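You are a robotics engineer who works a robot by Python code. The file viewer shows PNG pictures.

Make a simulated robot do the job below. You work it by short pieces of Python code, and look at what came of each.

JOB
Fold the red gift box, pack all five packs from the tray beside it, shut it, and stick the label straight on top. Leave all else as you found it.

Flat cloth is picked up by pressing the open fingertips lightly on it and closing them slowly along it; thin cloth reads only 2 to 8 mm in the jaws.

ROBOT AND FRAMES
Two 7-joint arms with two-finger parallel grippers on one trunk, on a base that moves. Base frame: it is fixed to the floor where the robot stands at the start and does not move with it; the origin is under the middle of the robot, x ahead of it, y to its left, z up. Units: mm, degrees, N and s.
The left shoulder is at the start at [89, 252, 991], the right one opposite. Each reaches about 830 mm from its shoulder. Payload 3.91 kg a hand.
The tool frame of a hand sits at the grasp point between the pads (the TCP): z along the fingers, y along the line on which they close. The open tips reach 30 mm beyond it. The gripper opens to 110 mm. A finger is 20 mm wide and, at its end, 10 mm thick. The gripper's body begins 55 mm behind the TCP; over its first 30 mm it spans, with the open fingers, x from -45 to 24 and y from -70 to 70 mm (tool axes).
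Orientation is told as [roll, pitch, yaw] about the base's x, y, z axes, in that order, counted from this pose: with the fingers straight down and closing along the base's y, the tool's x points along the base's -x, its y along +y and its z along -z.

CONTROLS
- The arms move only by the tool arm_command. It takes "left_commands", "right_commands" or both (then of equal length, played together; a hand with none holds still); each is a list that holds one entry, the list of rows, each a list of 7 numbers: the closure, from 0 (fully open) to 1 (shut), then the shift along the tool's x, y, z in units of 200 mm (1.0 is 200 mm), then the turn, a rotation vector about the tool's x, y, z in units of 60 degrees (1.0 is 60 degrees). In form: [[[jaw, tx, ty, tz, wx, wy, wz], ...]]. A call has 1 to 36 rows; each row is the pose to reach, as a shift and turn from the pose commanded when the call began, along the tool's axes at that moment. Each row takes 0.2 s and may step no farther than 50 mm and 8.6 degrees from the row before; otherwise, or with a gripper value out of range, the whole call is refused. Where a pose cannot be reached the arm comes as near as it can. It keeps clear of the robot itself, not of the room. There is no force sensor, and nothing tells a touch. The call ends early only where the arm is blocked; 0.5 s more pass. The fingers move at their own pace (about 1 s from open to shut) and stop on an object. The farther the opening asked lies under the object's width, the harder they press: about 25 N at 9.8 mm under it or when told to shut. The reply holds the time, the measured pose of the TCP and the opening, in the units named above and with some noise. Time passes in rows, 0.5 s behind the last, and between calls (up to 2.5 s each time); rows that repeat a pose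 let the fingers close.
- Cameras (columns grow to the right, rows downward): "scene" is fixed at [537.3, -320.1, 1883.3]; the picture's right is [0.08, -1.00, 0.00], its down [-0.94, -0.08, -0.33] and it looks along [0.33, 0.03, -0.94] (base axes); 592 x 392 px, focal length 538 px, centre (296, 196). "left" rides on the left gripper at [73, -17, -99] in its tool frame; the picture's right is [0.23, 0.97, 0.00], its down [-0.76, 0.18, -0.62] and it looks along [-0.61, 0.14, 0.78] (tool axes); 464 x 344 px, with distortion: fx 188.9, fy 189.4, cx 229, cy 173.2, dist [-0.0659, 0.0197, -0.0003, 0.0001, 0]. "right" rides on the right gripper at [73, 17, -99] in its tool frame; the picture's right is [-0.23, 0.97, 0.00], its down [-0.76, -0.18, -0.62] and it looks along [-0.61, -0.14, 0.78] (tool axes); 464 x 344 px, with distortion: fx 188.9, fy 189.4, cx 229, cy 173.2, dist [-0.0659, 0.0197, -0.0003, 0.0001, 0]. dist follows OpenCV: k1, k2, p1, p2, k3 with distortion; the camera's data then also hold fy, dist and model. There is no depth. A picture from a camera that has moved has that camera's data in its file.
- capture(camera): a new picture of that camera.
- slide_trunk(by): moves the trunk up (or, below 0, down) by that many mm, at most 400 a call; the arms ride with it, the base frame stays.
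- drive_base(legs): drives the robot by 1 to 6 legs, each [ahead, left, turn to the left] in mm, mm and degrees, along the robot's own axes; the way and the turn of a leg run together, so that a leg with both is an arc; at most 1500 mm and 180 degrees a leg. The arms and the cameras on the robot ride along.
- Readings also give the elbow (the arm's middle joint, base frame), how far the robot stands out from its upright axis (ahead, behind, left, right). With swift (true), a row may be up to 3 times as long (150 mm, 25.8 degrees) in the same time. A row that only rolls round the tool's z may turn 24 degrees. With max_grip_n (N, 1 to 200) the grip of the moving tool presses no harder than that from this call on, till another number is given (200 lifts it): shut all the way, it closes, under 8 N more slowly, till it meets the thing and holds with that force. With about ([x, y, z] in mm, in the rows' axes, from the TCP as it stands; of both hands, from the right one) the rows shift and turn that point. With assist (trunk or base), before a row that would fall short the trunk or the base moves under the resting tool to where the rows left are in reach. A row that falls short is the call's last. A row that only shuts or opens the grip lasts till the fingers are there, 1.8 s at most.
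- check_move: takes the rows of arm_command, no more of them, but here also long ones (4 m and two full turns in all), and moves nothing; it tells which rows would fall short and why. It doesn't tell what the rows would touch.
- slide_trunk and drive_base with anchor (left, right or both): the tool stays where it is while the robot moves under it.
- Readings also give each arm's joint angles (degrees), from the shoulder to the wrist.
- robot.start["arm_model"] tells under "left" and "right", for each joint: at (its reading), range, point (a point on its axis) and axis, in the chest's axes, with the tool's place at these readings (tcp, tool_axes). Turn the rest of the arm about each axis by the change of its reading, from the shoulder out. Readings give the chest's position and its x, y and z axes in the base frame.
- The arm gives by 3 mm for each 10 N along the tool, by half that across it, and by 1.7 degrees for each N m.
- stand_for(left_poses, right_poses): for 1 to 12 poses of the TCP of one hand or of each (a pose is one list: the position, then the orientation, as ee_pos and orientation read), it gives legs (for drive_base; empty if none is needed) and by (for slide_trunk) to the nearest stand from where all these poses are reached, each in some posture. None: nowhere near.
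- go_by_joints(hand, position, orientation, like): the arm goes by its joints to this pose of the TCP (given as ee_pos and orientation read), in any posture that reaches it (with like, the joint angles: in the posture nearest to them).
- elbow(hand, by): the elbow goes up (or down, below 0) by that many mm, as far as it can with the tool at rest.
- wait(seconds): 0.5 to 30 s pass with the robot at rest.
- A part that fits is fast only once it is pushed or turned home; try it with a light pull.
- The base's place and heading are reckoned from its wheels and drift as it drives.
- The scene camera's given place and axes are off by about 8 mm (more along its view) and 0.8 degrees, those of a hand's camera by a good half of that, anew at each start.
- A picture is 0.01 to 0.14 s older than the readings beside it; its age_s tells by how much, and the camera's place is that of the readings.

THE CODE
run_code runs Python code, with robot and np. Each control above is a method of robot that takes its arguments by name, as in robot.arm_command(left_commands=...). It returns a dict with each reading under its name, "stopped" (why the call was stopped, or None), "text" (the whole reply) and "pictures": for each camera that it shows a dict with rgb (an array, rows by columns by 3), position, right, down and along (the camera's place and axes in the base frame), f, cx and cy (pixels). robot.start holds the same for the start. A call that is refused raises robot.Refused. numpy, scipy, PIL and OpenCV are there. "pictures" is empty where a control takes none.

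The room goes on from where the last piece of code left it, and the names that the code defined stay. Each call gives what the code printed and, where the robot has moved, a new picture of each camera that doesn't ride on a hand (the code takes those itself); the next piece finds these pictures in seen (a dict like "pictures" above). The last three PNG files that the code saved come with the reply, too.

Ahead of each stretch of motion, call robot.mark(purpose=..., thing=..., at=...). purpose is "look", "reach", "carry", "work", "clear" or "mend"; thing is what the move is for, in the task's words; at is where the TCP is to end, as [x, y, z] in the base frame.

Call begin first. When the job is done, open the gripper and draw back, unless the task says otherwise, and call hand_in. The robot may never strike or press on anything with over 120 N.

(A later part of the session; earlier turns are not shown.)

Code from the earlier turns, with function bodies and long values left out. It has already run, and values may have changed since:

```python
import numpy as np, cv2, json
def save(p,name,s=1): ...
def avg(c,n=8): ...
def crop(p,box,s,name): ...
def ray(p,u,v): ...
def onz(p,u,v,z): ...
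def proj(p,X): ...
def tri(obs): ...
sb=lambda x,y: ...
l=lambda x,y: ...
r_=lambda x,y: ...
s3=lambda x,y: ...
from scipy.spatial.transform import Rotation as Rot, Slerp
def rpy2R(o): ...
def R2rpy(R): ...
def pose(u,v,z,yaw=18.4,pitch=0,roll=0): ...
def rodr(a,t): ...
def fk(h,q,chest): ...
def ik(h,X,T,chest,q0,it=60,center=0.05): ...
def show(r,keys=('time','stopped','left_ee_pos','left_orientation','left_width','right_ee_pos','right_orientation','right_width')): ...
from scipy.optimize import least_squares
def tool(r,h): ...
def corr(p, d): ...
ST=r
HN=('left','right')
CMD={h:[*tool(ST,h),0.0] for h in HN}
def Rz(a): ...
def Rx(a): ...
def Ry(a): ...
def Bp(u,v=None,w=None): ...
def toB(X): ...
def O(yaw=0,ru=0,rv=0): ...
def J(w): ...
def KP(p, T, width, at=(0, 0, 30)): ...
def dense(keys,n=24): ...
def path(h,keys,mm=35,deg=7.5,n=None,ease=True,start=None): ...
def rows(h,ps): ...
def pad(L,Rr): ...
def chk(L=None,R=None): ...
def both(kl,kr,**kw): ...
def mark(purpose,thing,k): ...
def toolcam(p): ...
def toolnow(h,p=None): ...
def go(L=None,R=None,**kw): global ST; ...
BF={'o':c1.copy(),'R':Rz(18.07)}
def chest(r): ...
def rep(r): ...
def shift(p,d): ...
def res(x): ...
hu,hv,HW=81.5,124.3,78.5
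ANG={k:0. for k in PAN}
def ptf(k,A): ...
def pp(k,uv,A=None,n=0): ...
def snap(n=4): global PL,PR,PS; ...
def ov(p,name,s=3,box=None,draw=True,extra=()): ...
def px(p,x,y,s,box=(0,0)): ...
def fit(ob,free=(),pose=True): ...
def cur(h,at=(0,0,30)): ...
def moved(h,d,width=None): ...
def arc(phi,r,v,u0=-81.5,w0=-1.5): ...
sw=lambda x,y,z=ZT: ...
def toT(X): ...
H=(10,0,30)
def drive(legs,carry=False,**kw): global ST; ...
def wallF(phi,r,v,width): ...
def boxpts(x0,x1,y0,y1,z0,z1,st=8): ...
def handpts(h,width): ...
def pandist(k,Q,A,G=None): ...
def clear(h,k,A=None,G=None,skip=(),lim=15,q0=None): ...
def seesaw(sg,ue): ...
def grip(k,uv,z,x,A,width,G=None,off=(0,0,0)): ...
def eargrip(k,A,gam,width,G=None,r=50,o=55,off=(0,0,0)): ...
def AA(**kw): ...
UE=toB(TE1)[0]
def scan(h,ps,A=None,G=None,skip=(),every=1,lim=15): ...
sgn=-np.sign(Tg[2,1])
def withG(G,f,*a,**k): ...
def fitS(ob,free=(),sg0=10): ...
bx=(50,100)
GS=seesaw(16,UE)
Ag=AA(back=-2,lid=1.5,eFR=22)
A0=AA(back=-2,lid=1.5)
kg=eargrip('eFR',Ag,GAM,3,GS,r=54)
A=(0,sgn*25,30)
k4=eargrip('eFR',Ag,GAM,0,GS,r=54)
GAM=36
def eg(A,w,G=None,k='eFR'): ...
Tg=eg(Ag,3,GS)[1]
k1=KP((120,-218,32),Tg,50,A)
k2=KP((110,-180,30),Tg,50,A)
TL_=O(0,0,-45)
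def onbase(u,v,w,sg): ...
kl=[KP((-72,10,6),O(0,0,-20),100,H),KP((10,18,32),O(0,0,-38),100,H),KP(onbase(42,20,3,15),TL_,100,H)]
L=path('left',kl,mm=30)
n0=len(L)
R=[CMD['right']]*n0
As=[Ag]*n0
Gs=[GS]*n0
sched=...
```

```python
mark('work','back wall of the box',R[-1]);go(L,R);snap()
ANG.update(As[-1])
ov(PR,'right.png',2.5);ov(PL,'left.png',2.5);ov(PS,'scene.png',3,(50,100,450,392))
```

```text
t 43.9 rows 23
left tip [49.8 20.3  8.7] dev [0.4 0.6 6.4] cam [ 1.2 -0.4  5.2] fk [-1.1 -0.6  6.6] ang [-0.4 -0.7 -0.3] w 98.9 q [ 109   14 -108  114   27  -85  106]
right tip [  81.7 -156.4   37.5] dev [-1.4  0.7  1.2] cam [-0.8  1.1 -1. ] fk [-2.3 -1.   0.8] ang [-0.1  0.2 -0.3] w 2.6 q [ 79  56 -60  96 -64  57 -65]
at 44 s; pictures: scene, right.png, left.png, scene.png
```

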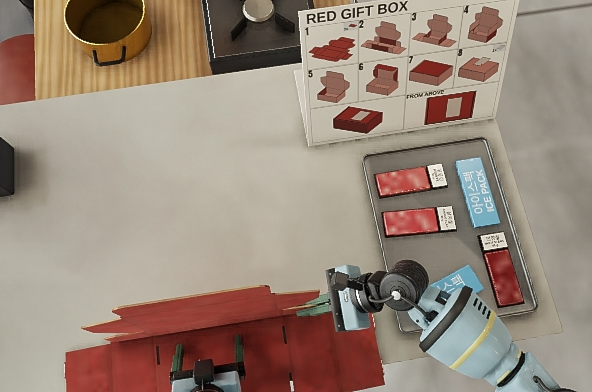

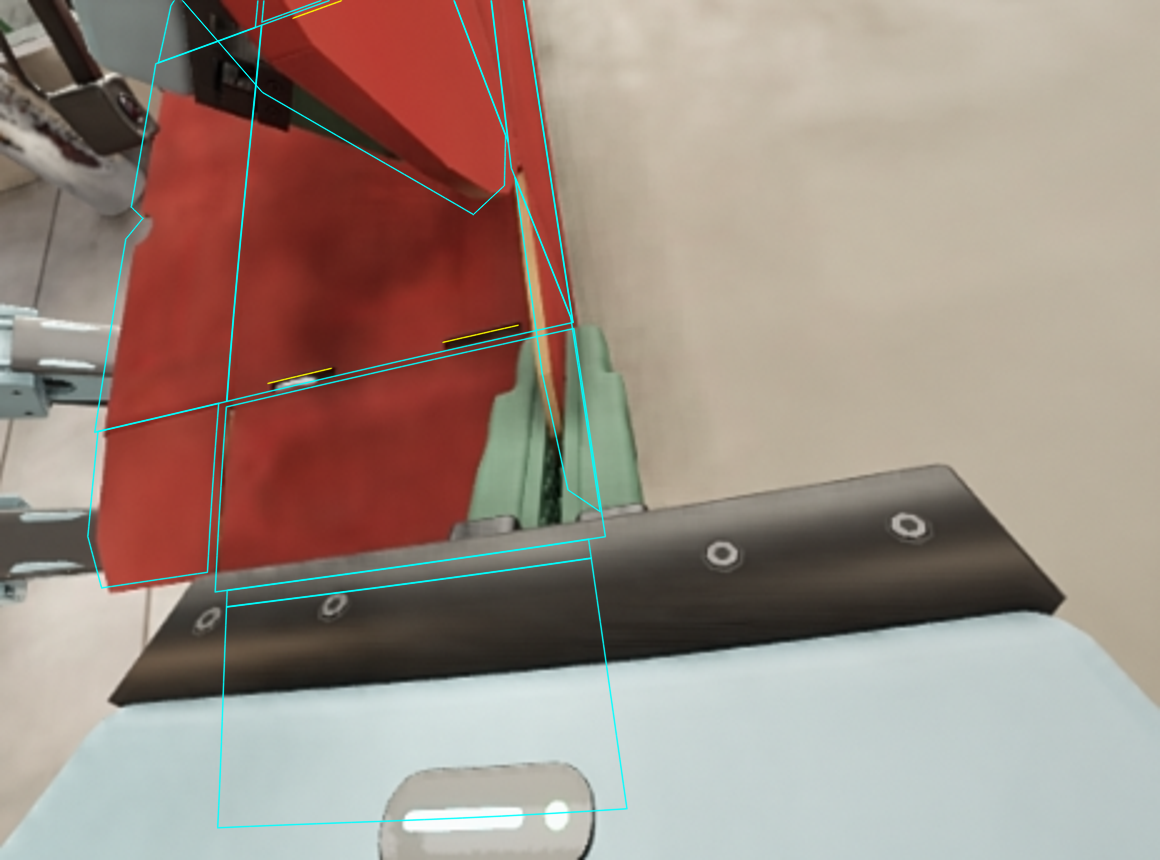

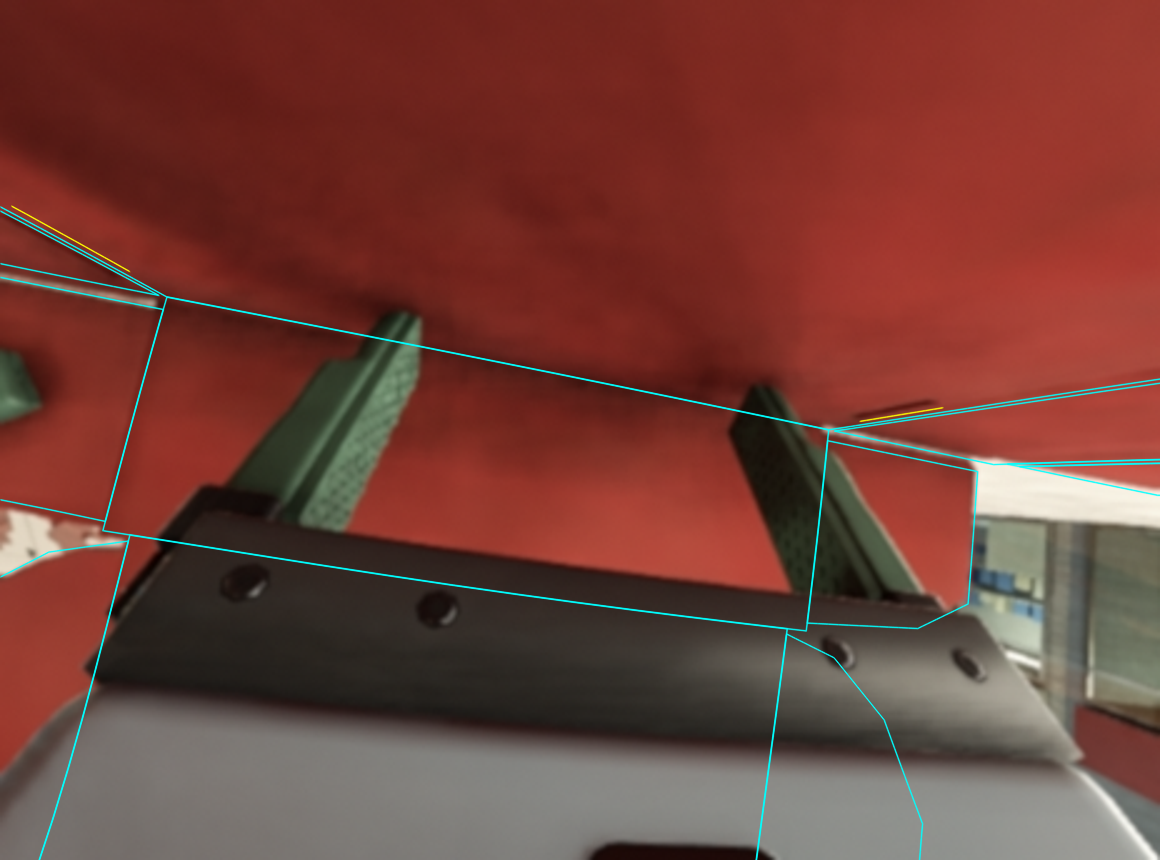

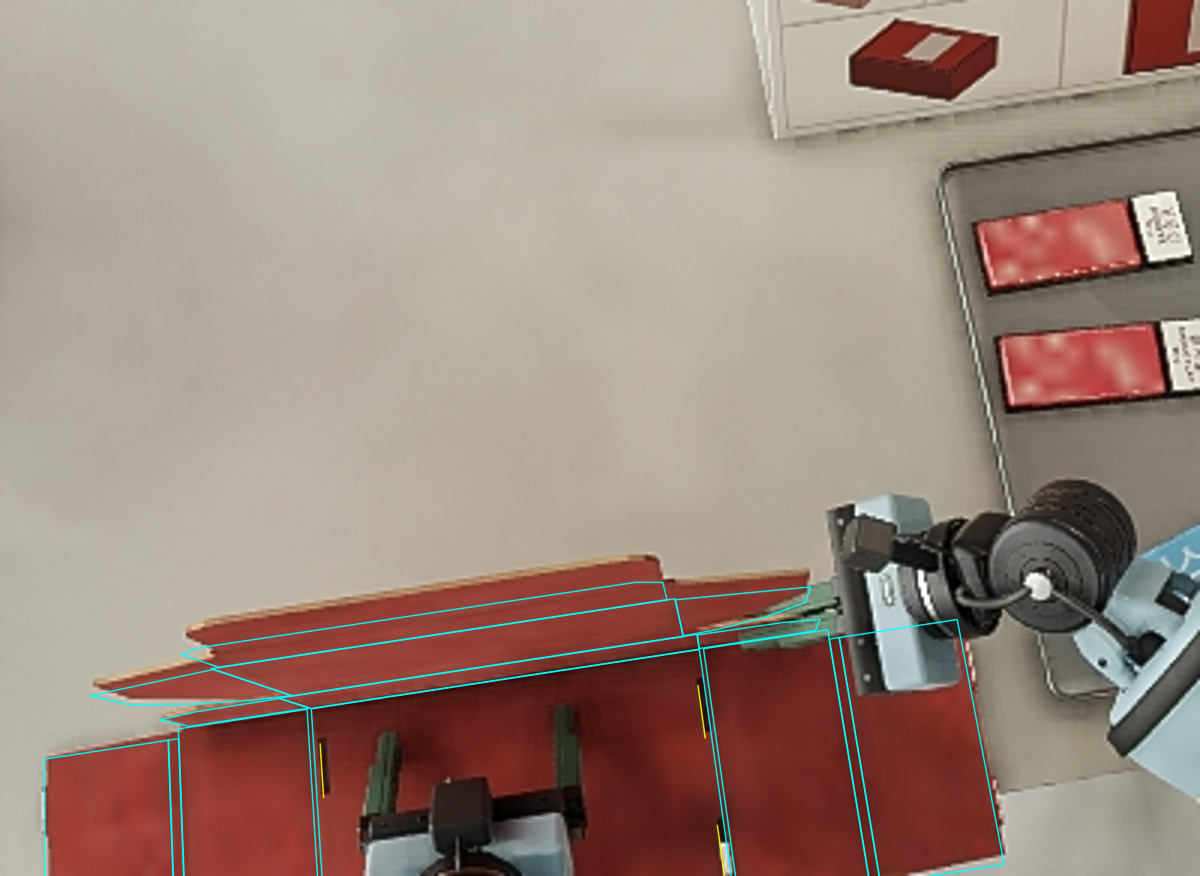

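```python
As=[AA(back=b) for b in(95,102,108,112,112,106,99,93,90)]
R=[eg(a,0) for a in As]+[eg(As[-1],30)]
scan('right',R[:-1],As,skip=['eFR'],every=9,lim=8);print(clear('left',CMD['left'],As[3],skip=['base'],lim=30))
mark('work','back wall of the box',R[-1]);go(None,R);snap()
ov(PR,'right.png',2.5);ov(PL,'left.png',2.5);ov(PS,'scene.png',3,(50,100,450,392))
```

```text
r 0 {} q[ 77  57 -60  99 -66  53 -68] err0 mg45
r 8 {} q[ 79  56 -60  95 -64  57 -66] err0 mg49
{'fin-table': -2, 'fin-back': 20, 'body-lid': 21, 'cam-base': 27, 'cam-front': 20}
t 47.0 rows 10
left tip [48.8 19.5  6.2] dev [-0.3 -0.5  4. ] cam [-0.2  0.   3.4] fk [-1.6 -0.6  4.7] ang [ 0.1 -0.2 -0.1] w 99.2 q [ 109   14 -108  114   28  -85  105]
right tip [  82.7 -155.4   37.7] dev [-0.3  1.6  1.3] cam [-1.1  1.8 -0.8] fk [-1.3  0.4  0.9] ang [ 0.1  0.1 -0. ] w 30.7 q [ 79  56 -61  96 -64  57 -66]
at 47 s; pictures: scene, right.png, left.png, scene.png
```

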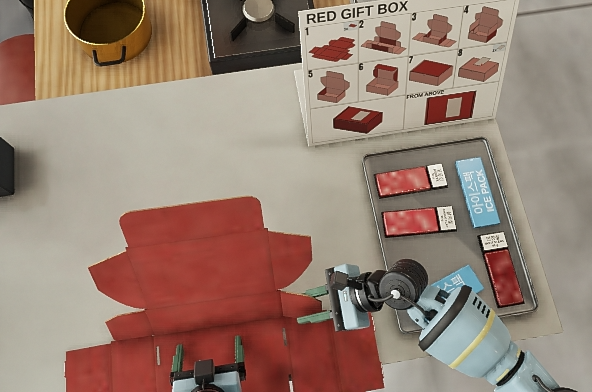

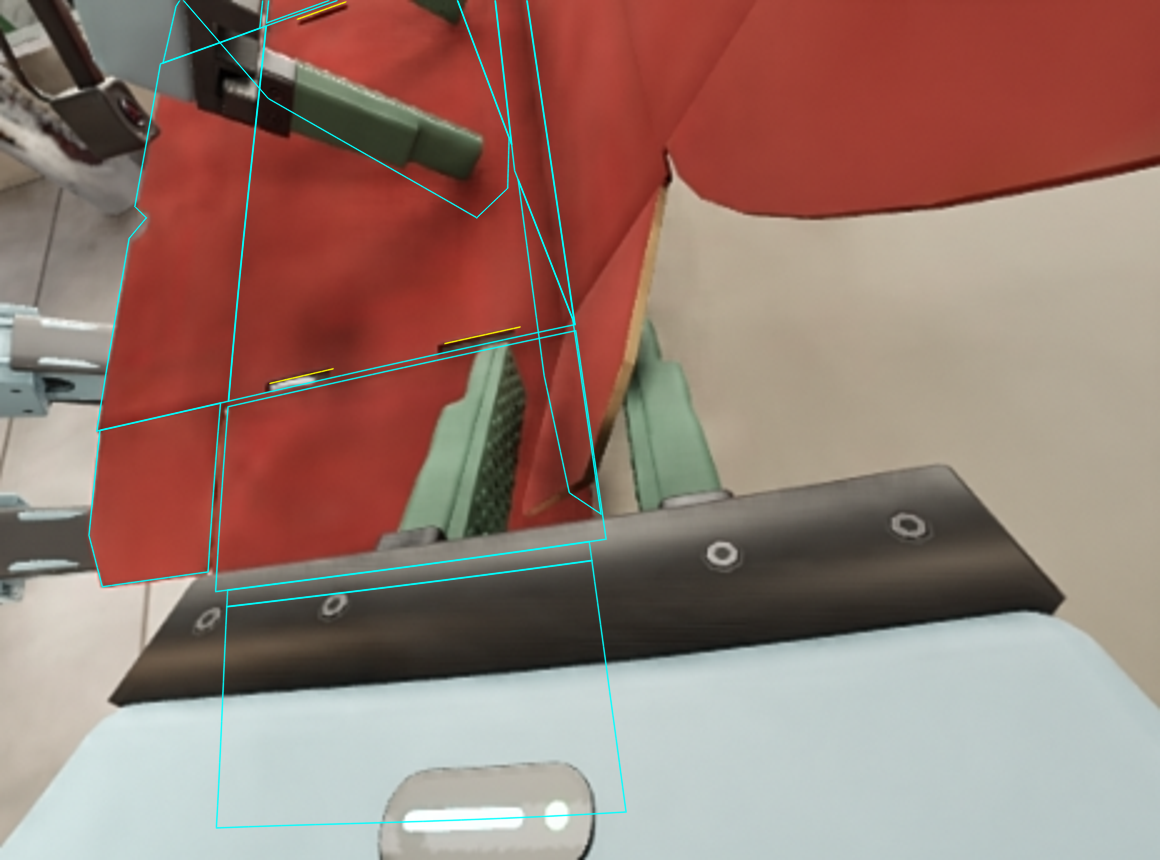

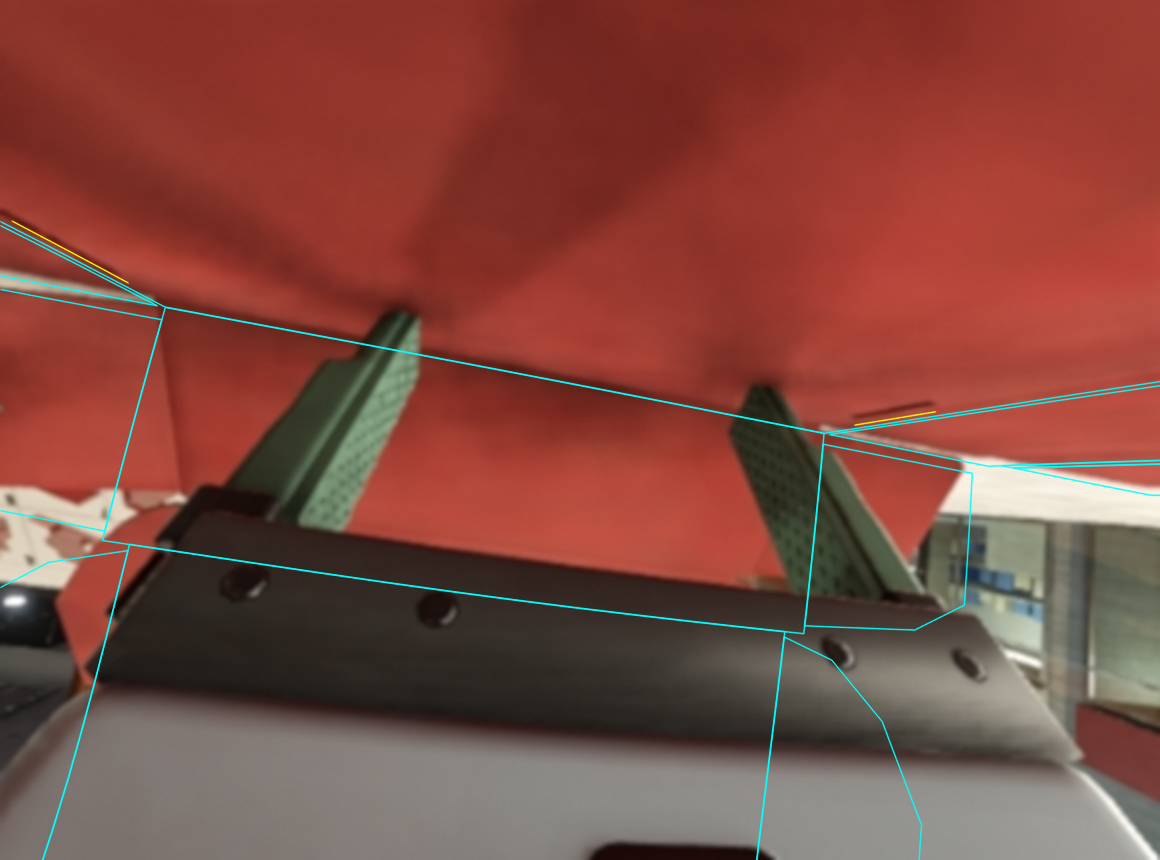

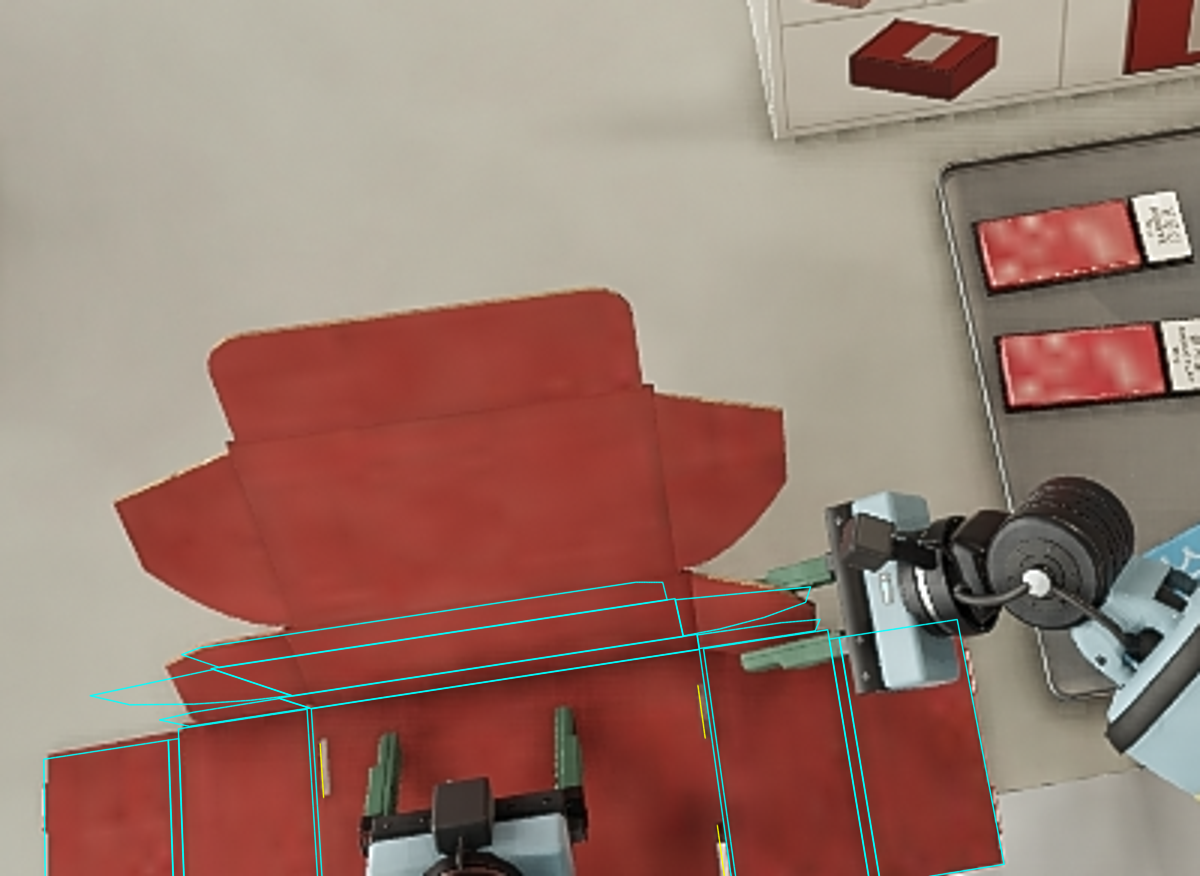

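```python
ANG.update(back=62,eFR=10)
fit([('wL',(288,186.7),px(PS,115,502,3,bx)),('wR',(288,-186.7),px(PS,783,410,3,bx)),('lid',(319,116),px(PS,228,442,3,bx)),('lid',(319,-116),px(PS,652,385,3,bx)),('eFL',(142.5,199.6),px(PS,165,665,3,bx)),('iwL',(75.5,292),px(PS,46,755,3,bx)),('iwR',(75.5,-292),px(PS,957,618,3,bx)),
('back',(161,-hv),px(PS,692,568,3,bx)),('back',(161,-hv),px(PR,668,153,2.5)),('eFR',(86,-199.6),px(PR,524,514,2.5)),('eFR',(142.5,-199.6),px(PR,583,483,2.5)),('front',(-160,-hv),px(PR,99,431,2.5)),('base',(-59.4,-120.2),px(PR,268,386,2.5)),('base',(26.3,-120.2),px(PR,441,347,2.5)),('base',(59.4,120.2),px(PS,324,740,3,bx))],['back','lid','eFR'])
ov(PR,'right.png',2.5);ov(PS,'scene.png',3,(50,100,450,392))
```

```text
moved [ 0.5 -1.8  0. ] turn -0.51 o [ 550.6 -188.4  803.2] yaw 12.37 {'back': np.float64(62.1), 'lid': np.float64(-4.5), 'eFR': np.float64(20.2)} res [-1.1 -0.5  0.1 -0.3 -0.7  0.2  0.2  0.1  0.3  0.9  0.4 -0.6  1.3  1.3  0.3  2.2  0.3  7.4  1.9 -0.2 -0.3 -2.5 -1.6  0.2 -0.1 -0.1  0.8  0.3 -0.3 -0.1]
at 47 s; pictures: right.png, scene.png
```

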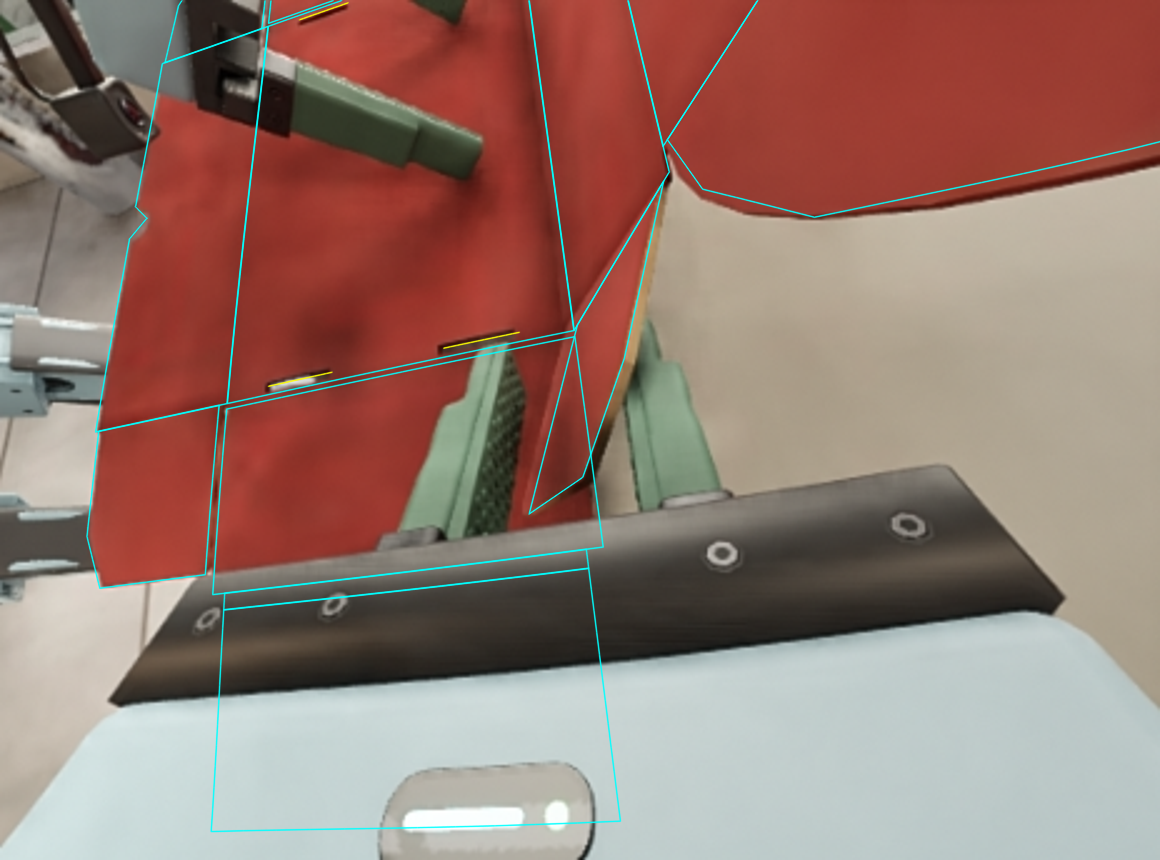

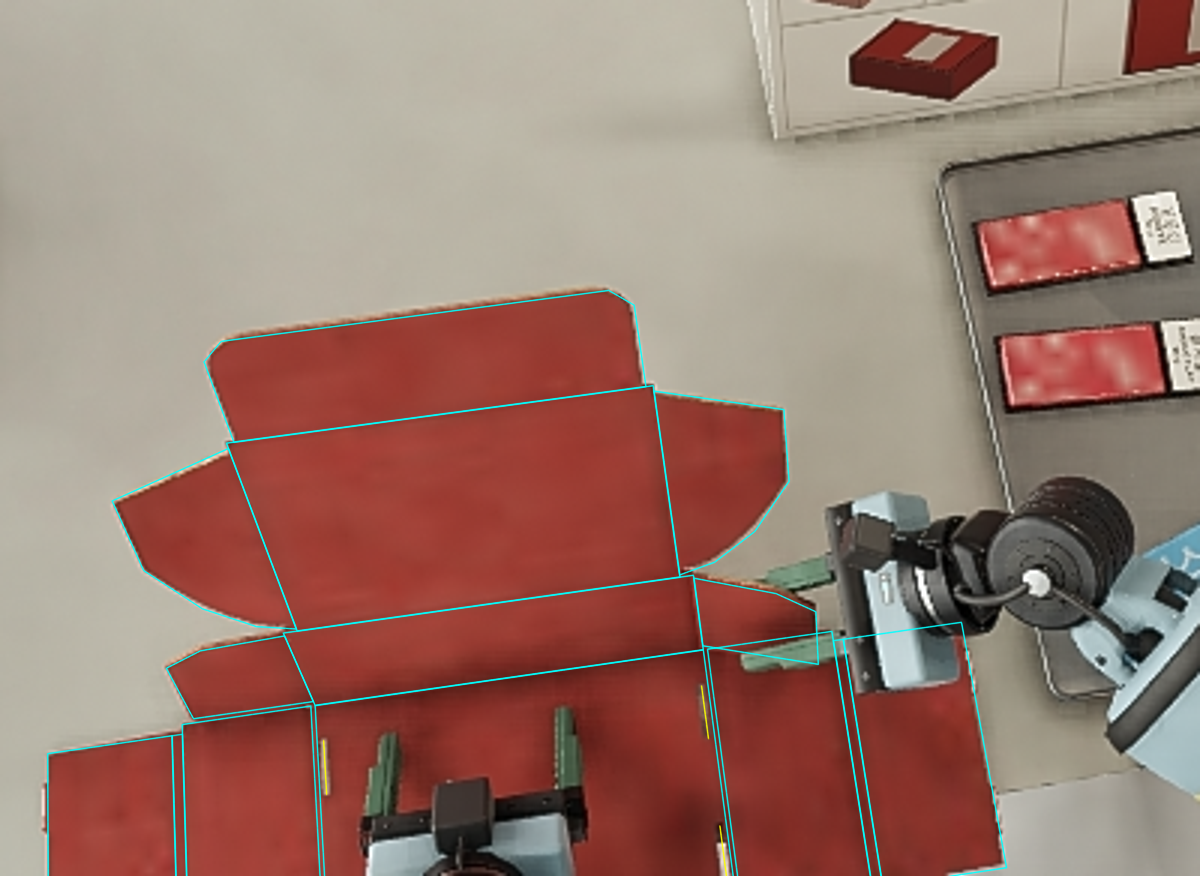

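```python
ANG.update(back=90,eFR=0,lid=-2)
def ng(A,w,k='eNL',off=(0,0,0),gam=45): return eargrip(k,A,gam,w,None,r=54,o=55,off=off)
def eover(b): return -np.clip((b-112)*.8,0,40)
Ab=[AA(back=b,eFR=eover(b)) for b in(94,101,108,115,121,127,133,138,142)]
Rb=[eg(a,0) for a in Ab]
scan('right',Rb,Ab,skip=['eFR'],lim=12)
kl=[KP((30,25,20),O(0,-3,-45),90,H),KP((-60,120,75),O(0,-45,-45),60),ng(ANG,36,off=(0,0,-75)),ng(ANG,36,off=(0,0,-40)),ng(ANG,24)]
L=path('left',kl);print(len(L))
Af=[AA(front=b,eNL=eover(b)) for b in list(range(0,141,10))]
Lf=[ng(a,0) for a in Af]
scan('left',L+Lf,[ANG]*len(L)+Af,skip=['eNL'],every=3,lim=12)
print(clear('left',Lf[0],Ab[-1],skip=['eNL'],lim=40))
chk(L,None);chk(None,Rb)
```

```text
r 0 {'cam-wR': 12} q[ 78  58 -60  99 -65  53 -67] err0 mg45
r 1 {'cam-wR': 12} q[ 75  60 -60 103 -68  47 -70] err0 mg41
r 2 {'cam-wR': 12} q[ 73  62 -59 107 -72  41 -73] err0 mg37
r 3 {'cam-wR': 12} q[ 71  63 -59 109 -74  38 -79] err0 mg35
r 4 {} q[ 71  63 -58 110 -75  38 -85] err0 mg34
r 5 {} q[ 71  63 -58 111 -78  39 -90] err0 mg33
r 6 {} q[ 72  63 -59 112 -81  39 -93] err0 mg32
r 7 {} q[ 72  64 -60 113 -85  39 -95] err0 mg31
r 8 {} q[ 73  64 -60 115 -89  39 -96] err0 mg29
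19
l 0 {'fin-table': 12, 'fin-base': 9} q[ 107   17 -104  116   27  -85  102] err0 mg28
l 3 {} q[ 97  42 -94 134  21 -65  89] err0 mg10
l 6 {} q[ 93  67 -91 139  36 -26  68] err0 mg5
l 9 {} q[ 61  76 -72 137  21  -6  85] err0 mg7
l 12 {} q[ 10  73 -31 132  22  12  88] err0 mg12
l 15 {} q[ -5  70 -28 125  32  32  88] err0 mg19
l 18 {} q[ 12  59 -37 123  30  20  91] err0 mg21
l 21 {} q[ 11  63 -30 134  45  -2  96] err0 mg10
l 24 {} q[ 24  62 -24 138  67 -38 111] err0 mg6
l 27 {} q[ 48  54 -30 127  87 -68 126] err0 mg17
l 30 {} q[ 71  50 -51 107 108 -80 136] err0 mg35
l 33 {} q[ 121   47 -117  100  142  -61  151] err0 mg21
{'fin-front': 27, 'fin-swL': 26, 'body-eNL': 35}
CHECK every row is in reach
CHECK every row is in reach
at 47 s; pictures: scene
```

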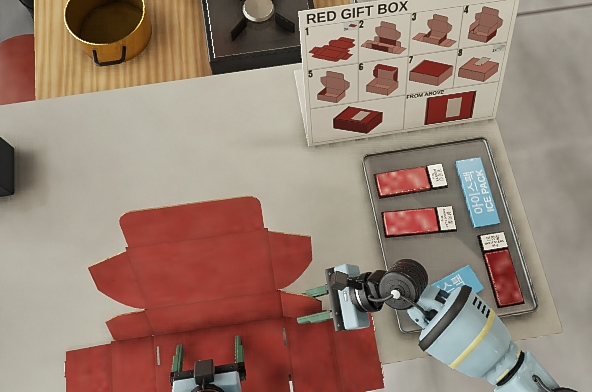

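```python
def ng(A,w,k='eNL',off=(0,0,0),gam=40): return eargrip(k,A,gam,w,None,r=54,o=56,off=off)
kl=[KP((30,25,20),O(0,-3,-45),90,H),KP((-70,135,75),O(0,-48,-42),60),ng(ANG,40,off=(0,-12,-82)),ng(ANG,36,off=(0,0,-55)),ng(ANG,30,off=(0,0,-25)),ng(ANG,16)]
L=[CMD['left']]+path('left',kl)+[ng(ANG,0)]
scan('left',L[:-3],every=30,lim=12)
R=[eg(ANG,0)]
mark('reach','front wall of the box',L[-1]);go(L,R);snap()
ov(PR,'right.png',2.5);ov(PL,'left.png',2.5)
```

```text
l 0 {'fin-table': -2, 'fin-base': 0} q[ 105   15 -105  113   26  -86  102] err0 mg29
l 1 {'fin-table': 12, 'fin-base': 9} q[ 105   17 -102  116   26  -86  100] err0 mg28
l 12 {'fin-eNL': 6} q[  82   82 -103  133   44   17   70] err0 mg11
l 13 {'fin-eNL': 0} q[ 73  83 -98 131  45  24  72] err0 mg13
l 14 {'fin-eNL': 5} q[ 66  83 -96 128  45  31  74] err0 mg16
l 17 {} q[ 52  77 -88 122  50  41  77] err0 mg22
t 52.4 rows 21
left tip [-118.1  157.6    0.8] dev [-1.7  0.4  2.3] cam [ 0.  -0.6  2.4] fk [-0.9  0.9  2.1] ang [ 0.1 -0.2 -0.5] w 2.4 q [  68   70 -102  122   62   38   68]
right tip [  82.1 -155.1   37.2] dev [-0.8  1.9  0.8] cam [0.2 2.3 0. ] fk [0.6 1.1 1.6] ang [ 0.1  0.3 -0.1] w 2.2 q [ 79  56 -60  96 -64  56 -65]
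at 52 s; pictures: scene, right.png, left.png
```

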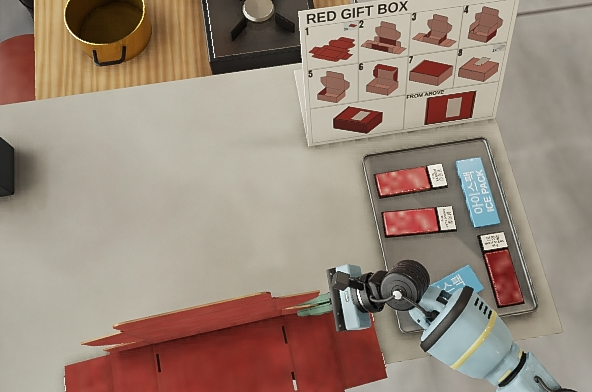

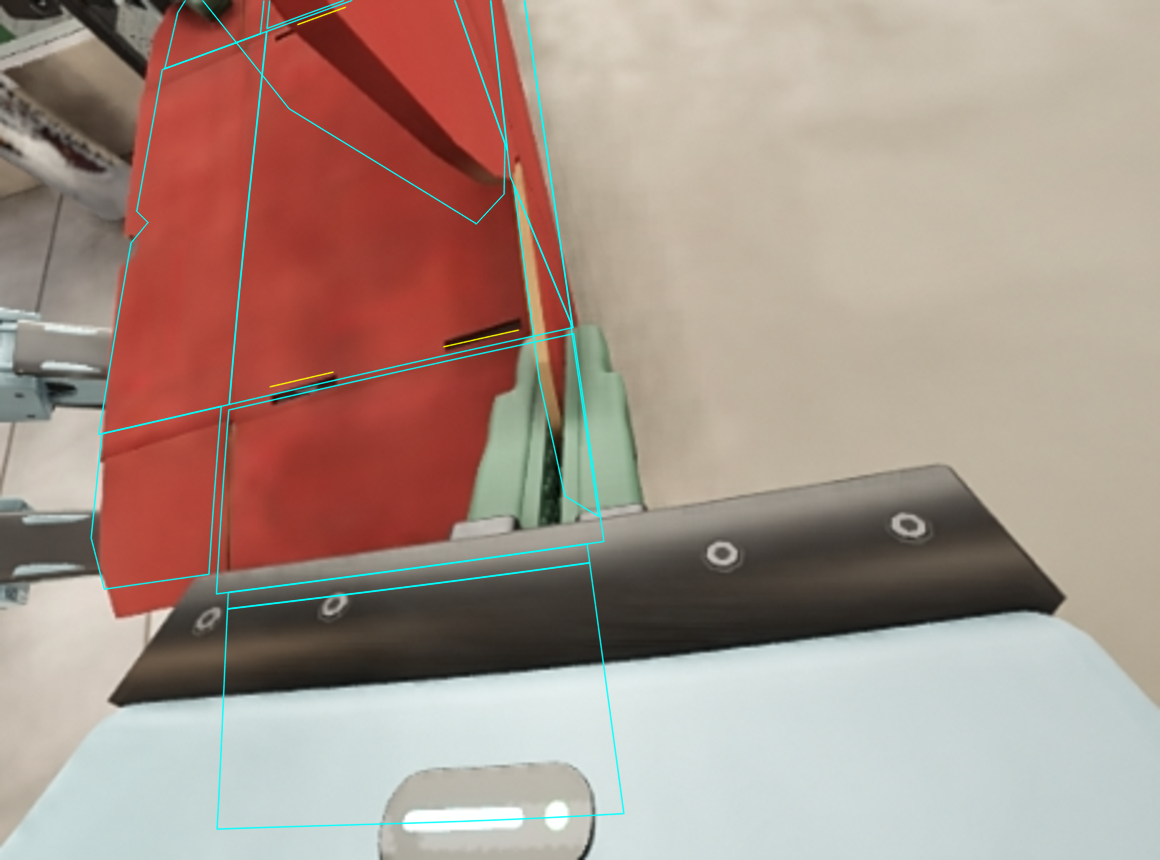

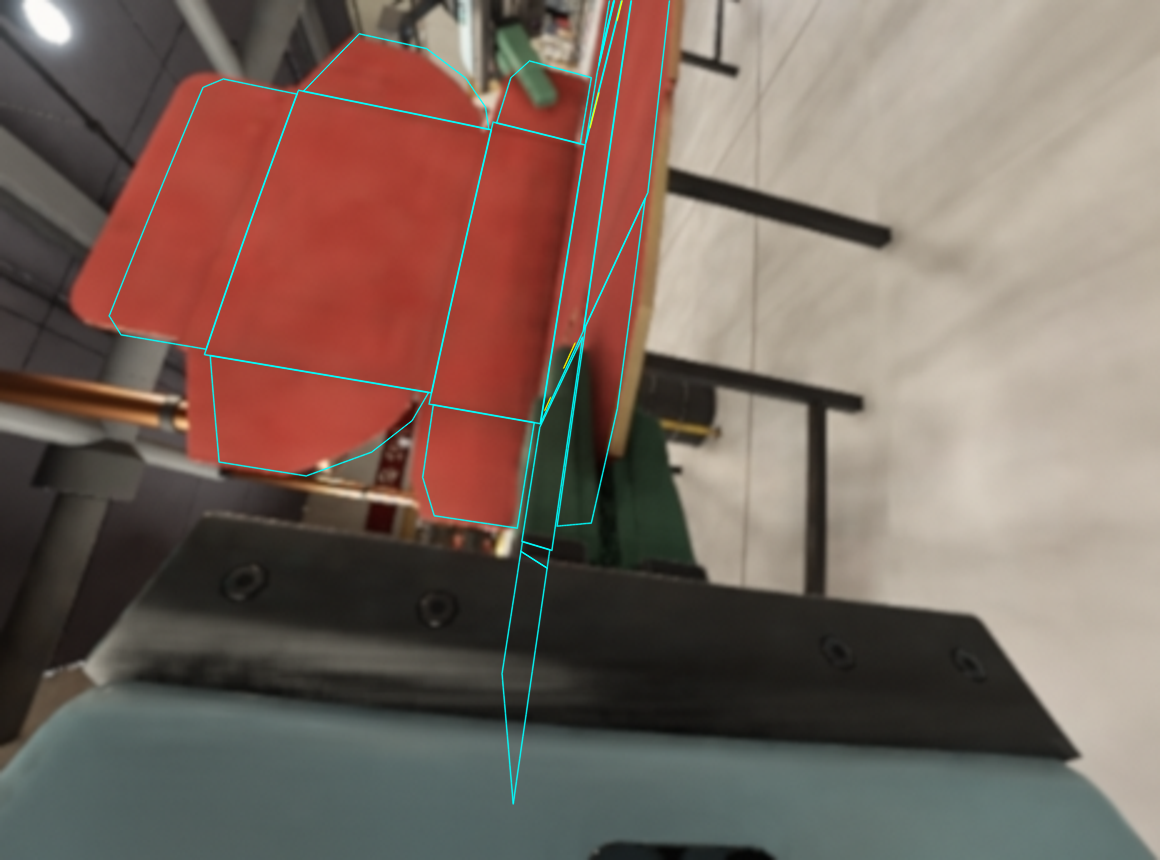

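```python
ov(PS,'scene.png',4.5,(50,270,400,392));ov(PR,'right.png',5,(20,0,280,260),draw=False);ov(PL,'left.png',5,(20,0,300,240),draw=False)
```

```text
at 52 s; pictures: scene.png, right.png, left.png
```

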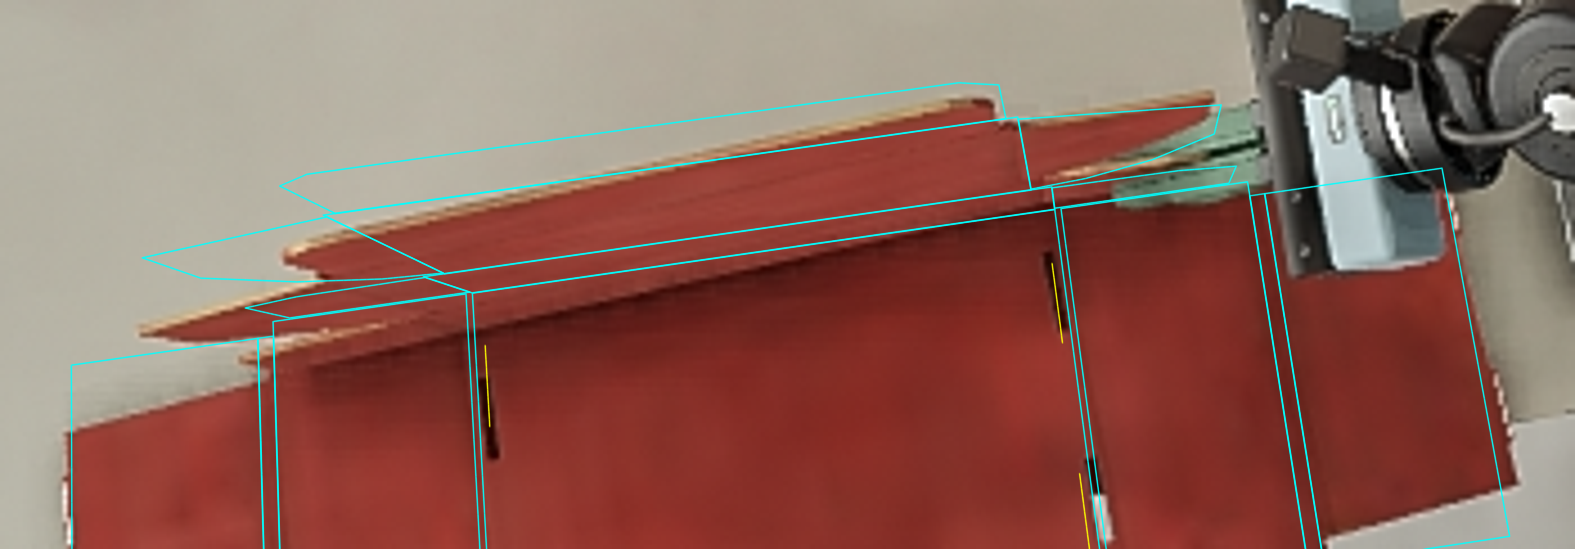

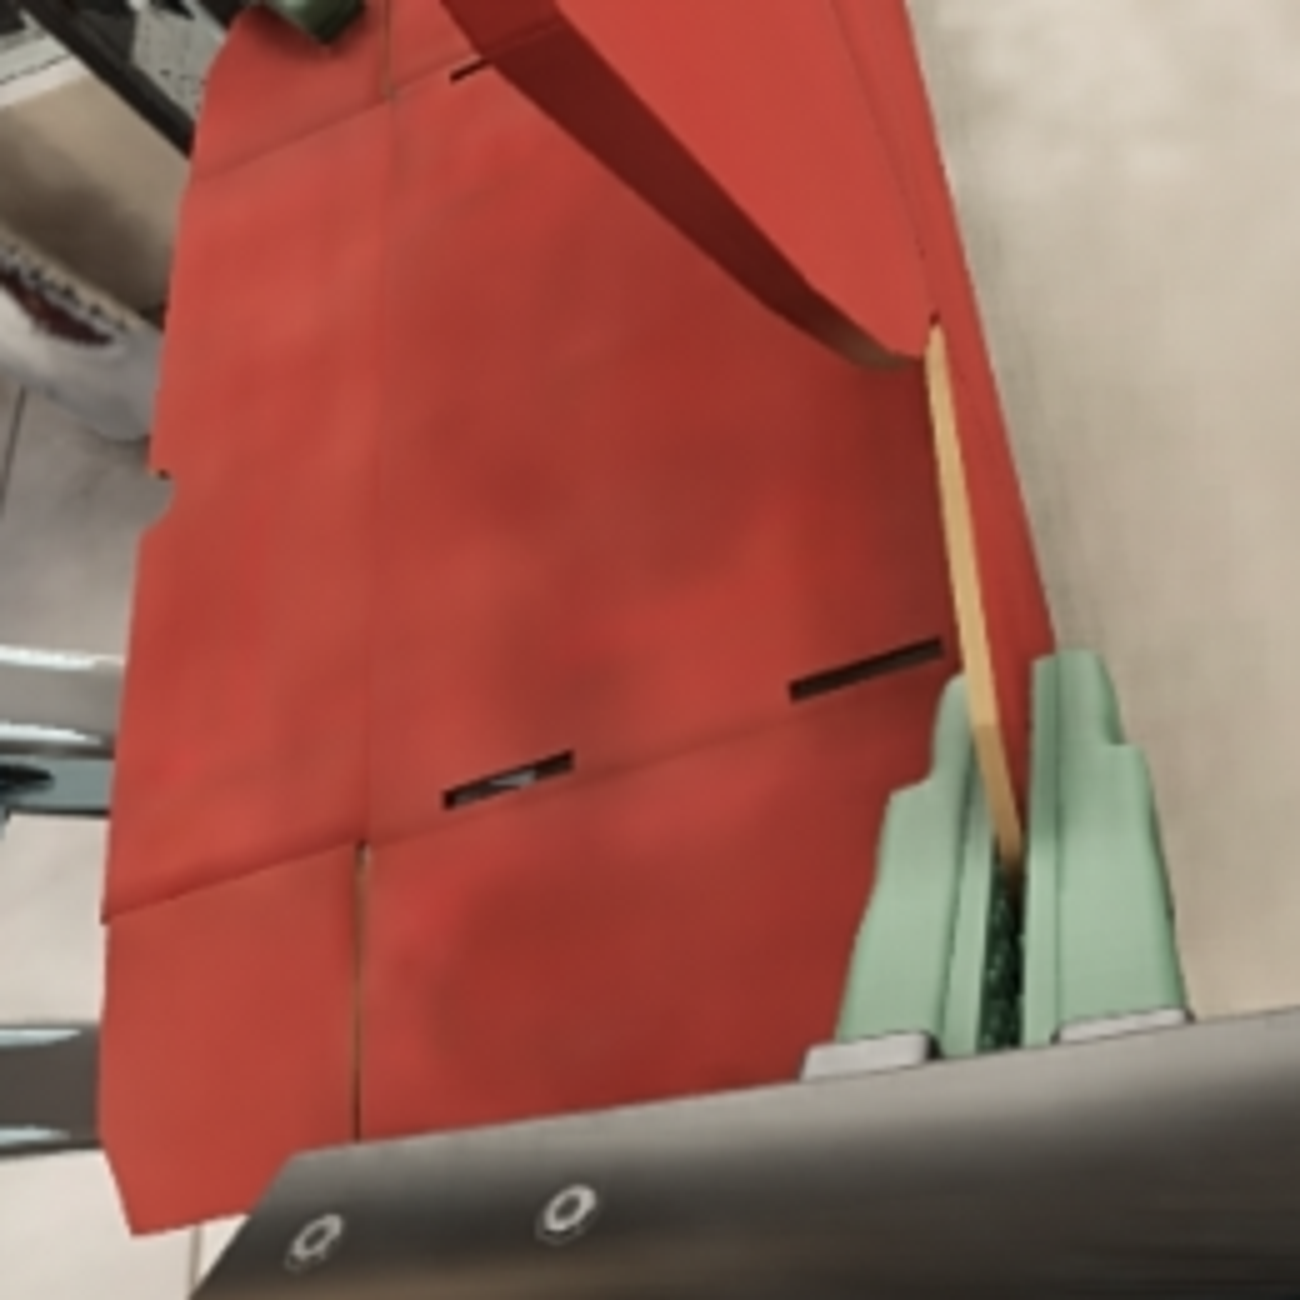

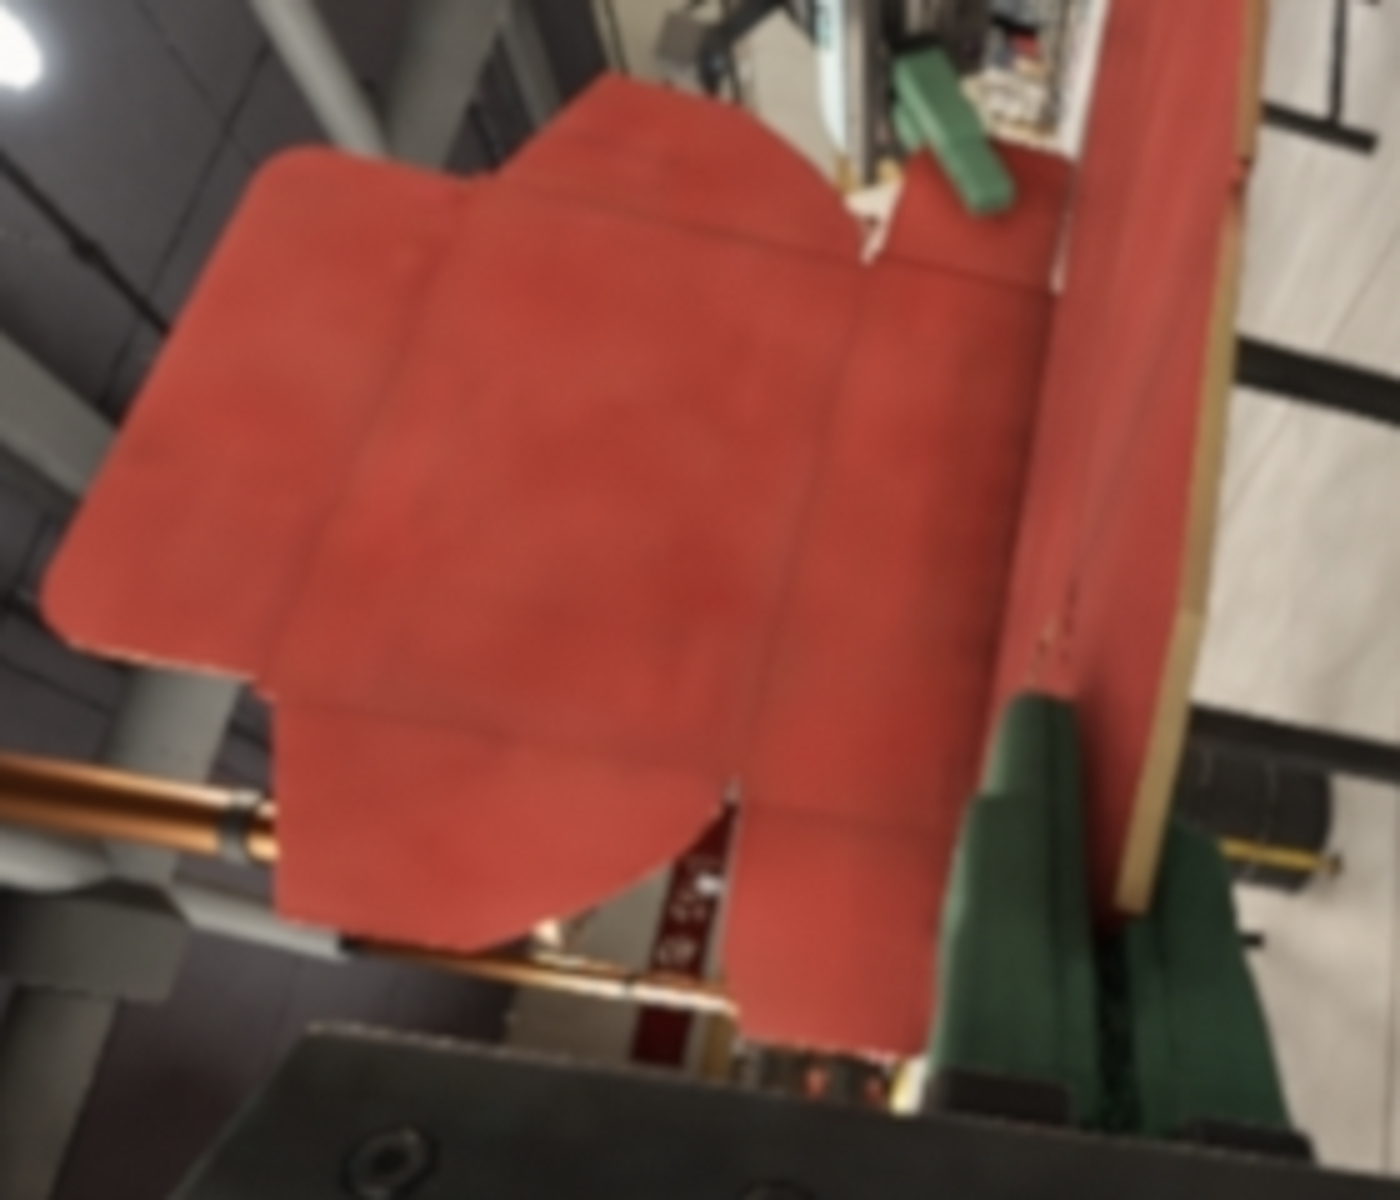

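```python
def fit6(ob,free=(),tw=.05):
    def res(x):
        A=dict(ANG);A.update(zip(free,x[6:]));R=Rot.from_rotvec(np.radians(x[3:6])).as_matrix()
        e=[proj(q[0],Bp(R@pp(k,uv,A)+x[:3]))[0]-q[1:] for k,uv,q in ob]
        return np.r_[np.ravel(e),x[2:5]*tw,(x[6:]-[ANG[k] for k in free])*.005]
    so=least_squares(res,np.r_[np.zeros(6),[ANG[k] for k in free]],loss='soft_l1');x=so.x
    print('shift',x[:3],'rot',x[3:6],dict(zip(free,x[6:].round(1))),'res',so.fun[:2*len(ob)]);ANG.update(zip(free,x[6:]))
    return Rot.from_rotvec(np.radians(x[3:6])).as_matrix(),x[:3]
b1=(50,270);b2=(20,0)
G1=fit6([('iwL',(75.5,292),px(PS,67,433,4.5,b1)),('base',(59.4,120.2),px(PS,486,378,4.5,b1)),('base',(26.3,120.2),px(PS,494,460,4.5,b1)),('base',(59.4,-120.2),px(PS,1048,253,4.5,b1)),('base',(-26.3,-120.2),px(PS,1090,458,4.5,b1)),('iwR',(-75.5,-292),px(PS,1519,484,4.5,b1)),('wL',(288,186.7),px(PS,138,332,4.5,b1)),('wR',(288,-186.7),px(PS,1213,95,4.5,b1)),
('base',(-59.4,-120.2),px(PR,444,801,5,b2)),('base',(-26.3,-120.2),px(PR,573,759,5,b2)),('base',(26.3,-120.2),px(PR,790,693,5,b2)),('base',(59.4,-120.2),px(PR,941,646,5,b2)),('front',(-160,-hv),px(PR,101,922,5,b2)),('base',(-59.4,120.2),px(PR,450,77,5,b2)),('front',(-160,hv),px(PR,188,182,5,b2)),
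('lid',(319,116),px(PL,254,686,5,b2)),('wL',(288,186.7),px(PL,275,914,5,b2)),('wR',(288,-186.7),px(PL,612,72,5,b2)),('lid',(161,116),px(PL,735,775,5,b2)),('lid',(161,-116),px(PL,866,263,5,b2)),('eFL',(86,199.6),px(PL,926,1052,5,b2))],['back','lid','front'])
for h in HN:
    X,T=tool(ST,h);q=(toB(X)-G1[1])@G1[0];print(h,'TCP in blank frame',q,(G1[0].T@BF['R'].T@T).round(3).tolist())
withG(G1,ov,PS,'scene.png',4.5,(50,270,400,392));withG(G1,ov,PR,'right.png',2.5);withG(G1,ov,PL,'left.png',2.5)
```

```text
shift [-5.2 -4.1  2.9] rot [ 0.  -1.3  4.1] {'back': np.float64(89.5), 'lid': np.float64(-0.7), 'front': np.float64(0.5)} res [-0.4 -0.7 -0.3  0.1  0.3 -0.   0.3  0.2  0.3  0.8  0.9  1.8 -1.  -0.3  0.3  0.4  0.2 -0.1 -0.1  0.2  0.8 -0.5  0.9 -0.5  0.   0.6 -0.1 -0.  -1.1  1.   0.1
  0.1  0.2 -0.2 -1.2  0.1  1.4 -0.3  0.6  0.  -0.8  0.9]
left TCP in blank frame [-118.5  193.8    0.7] [[-0.815, -0.02, 0.579], [-0.58, 0.002, -0.815], [0.015, -1.0, -0.014]]
right TCP in blank frame [  75.7 -181.1   50.1] [[0.066, 0.997, 0.042], [0.584, -0.073, 0.808], [0.809, -0.028, -0.587]]
at 52 s; pictures: scene.png, right.png, left.png
```

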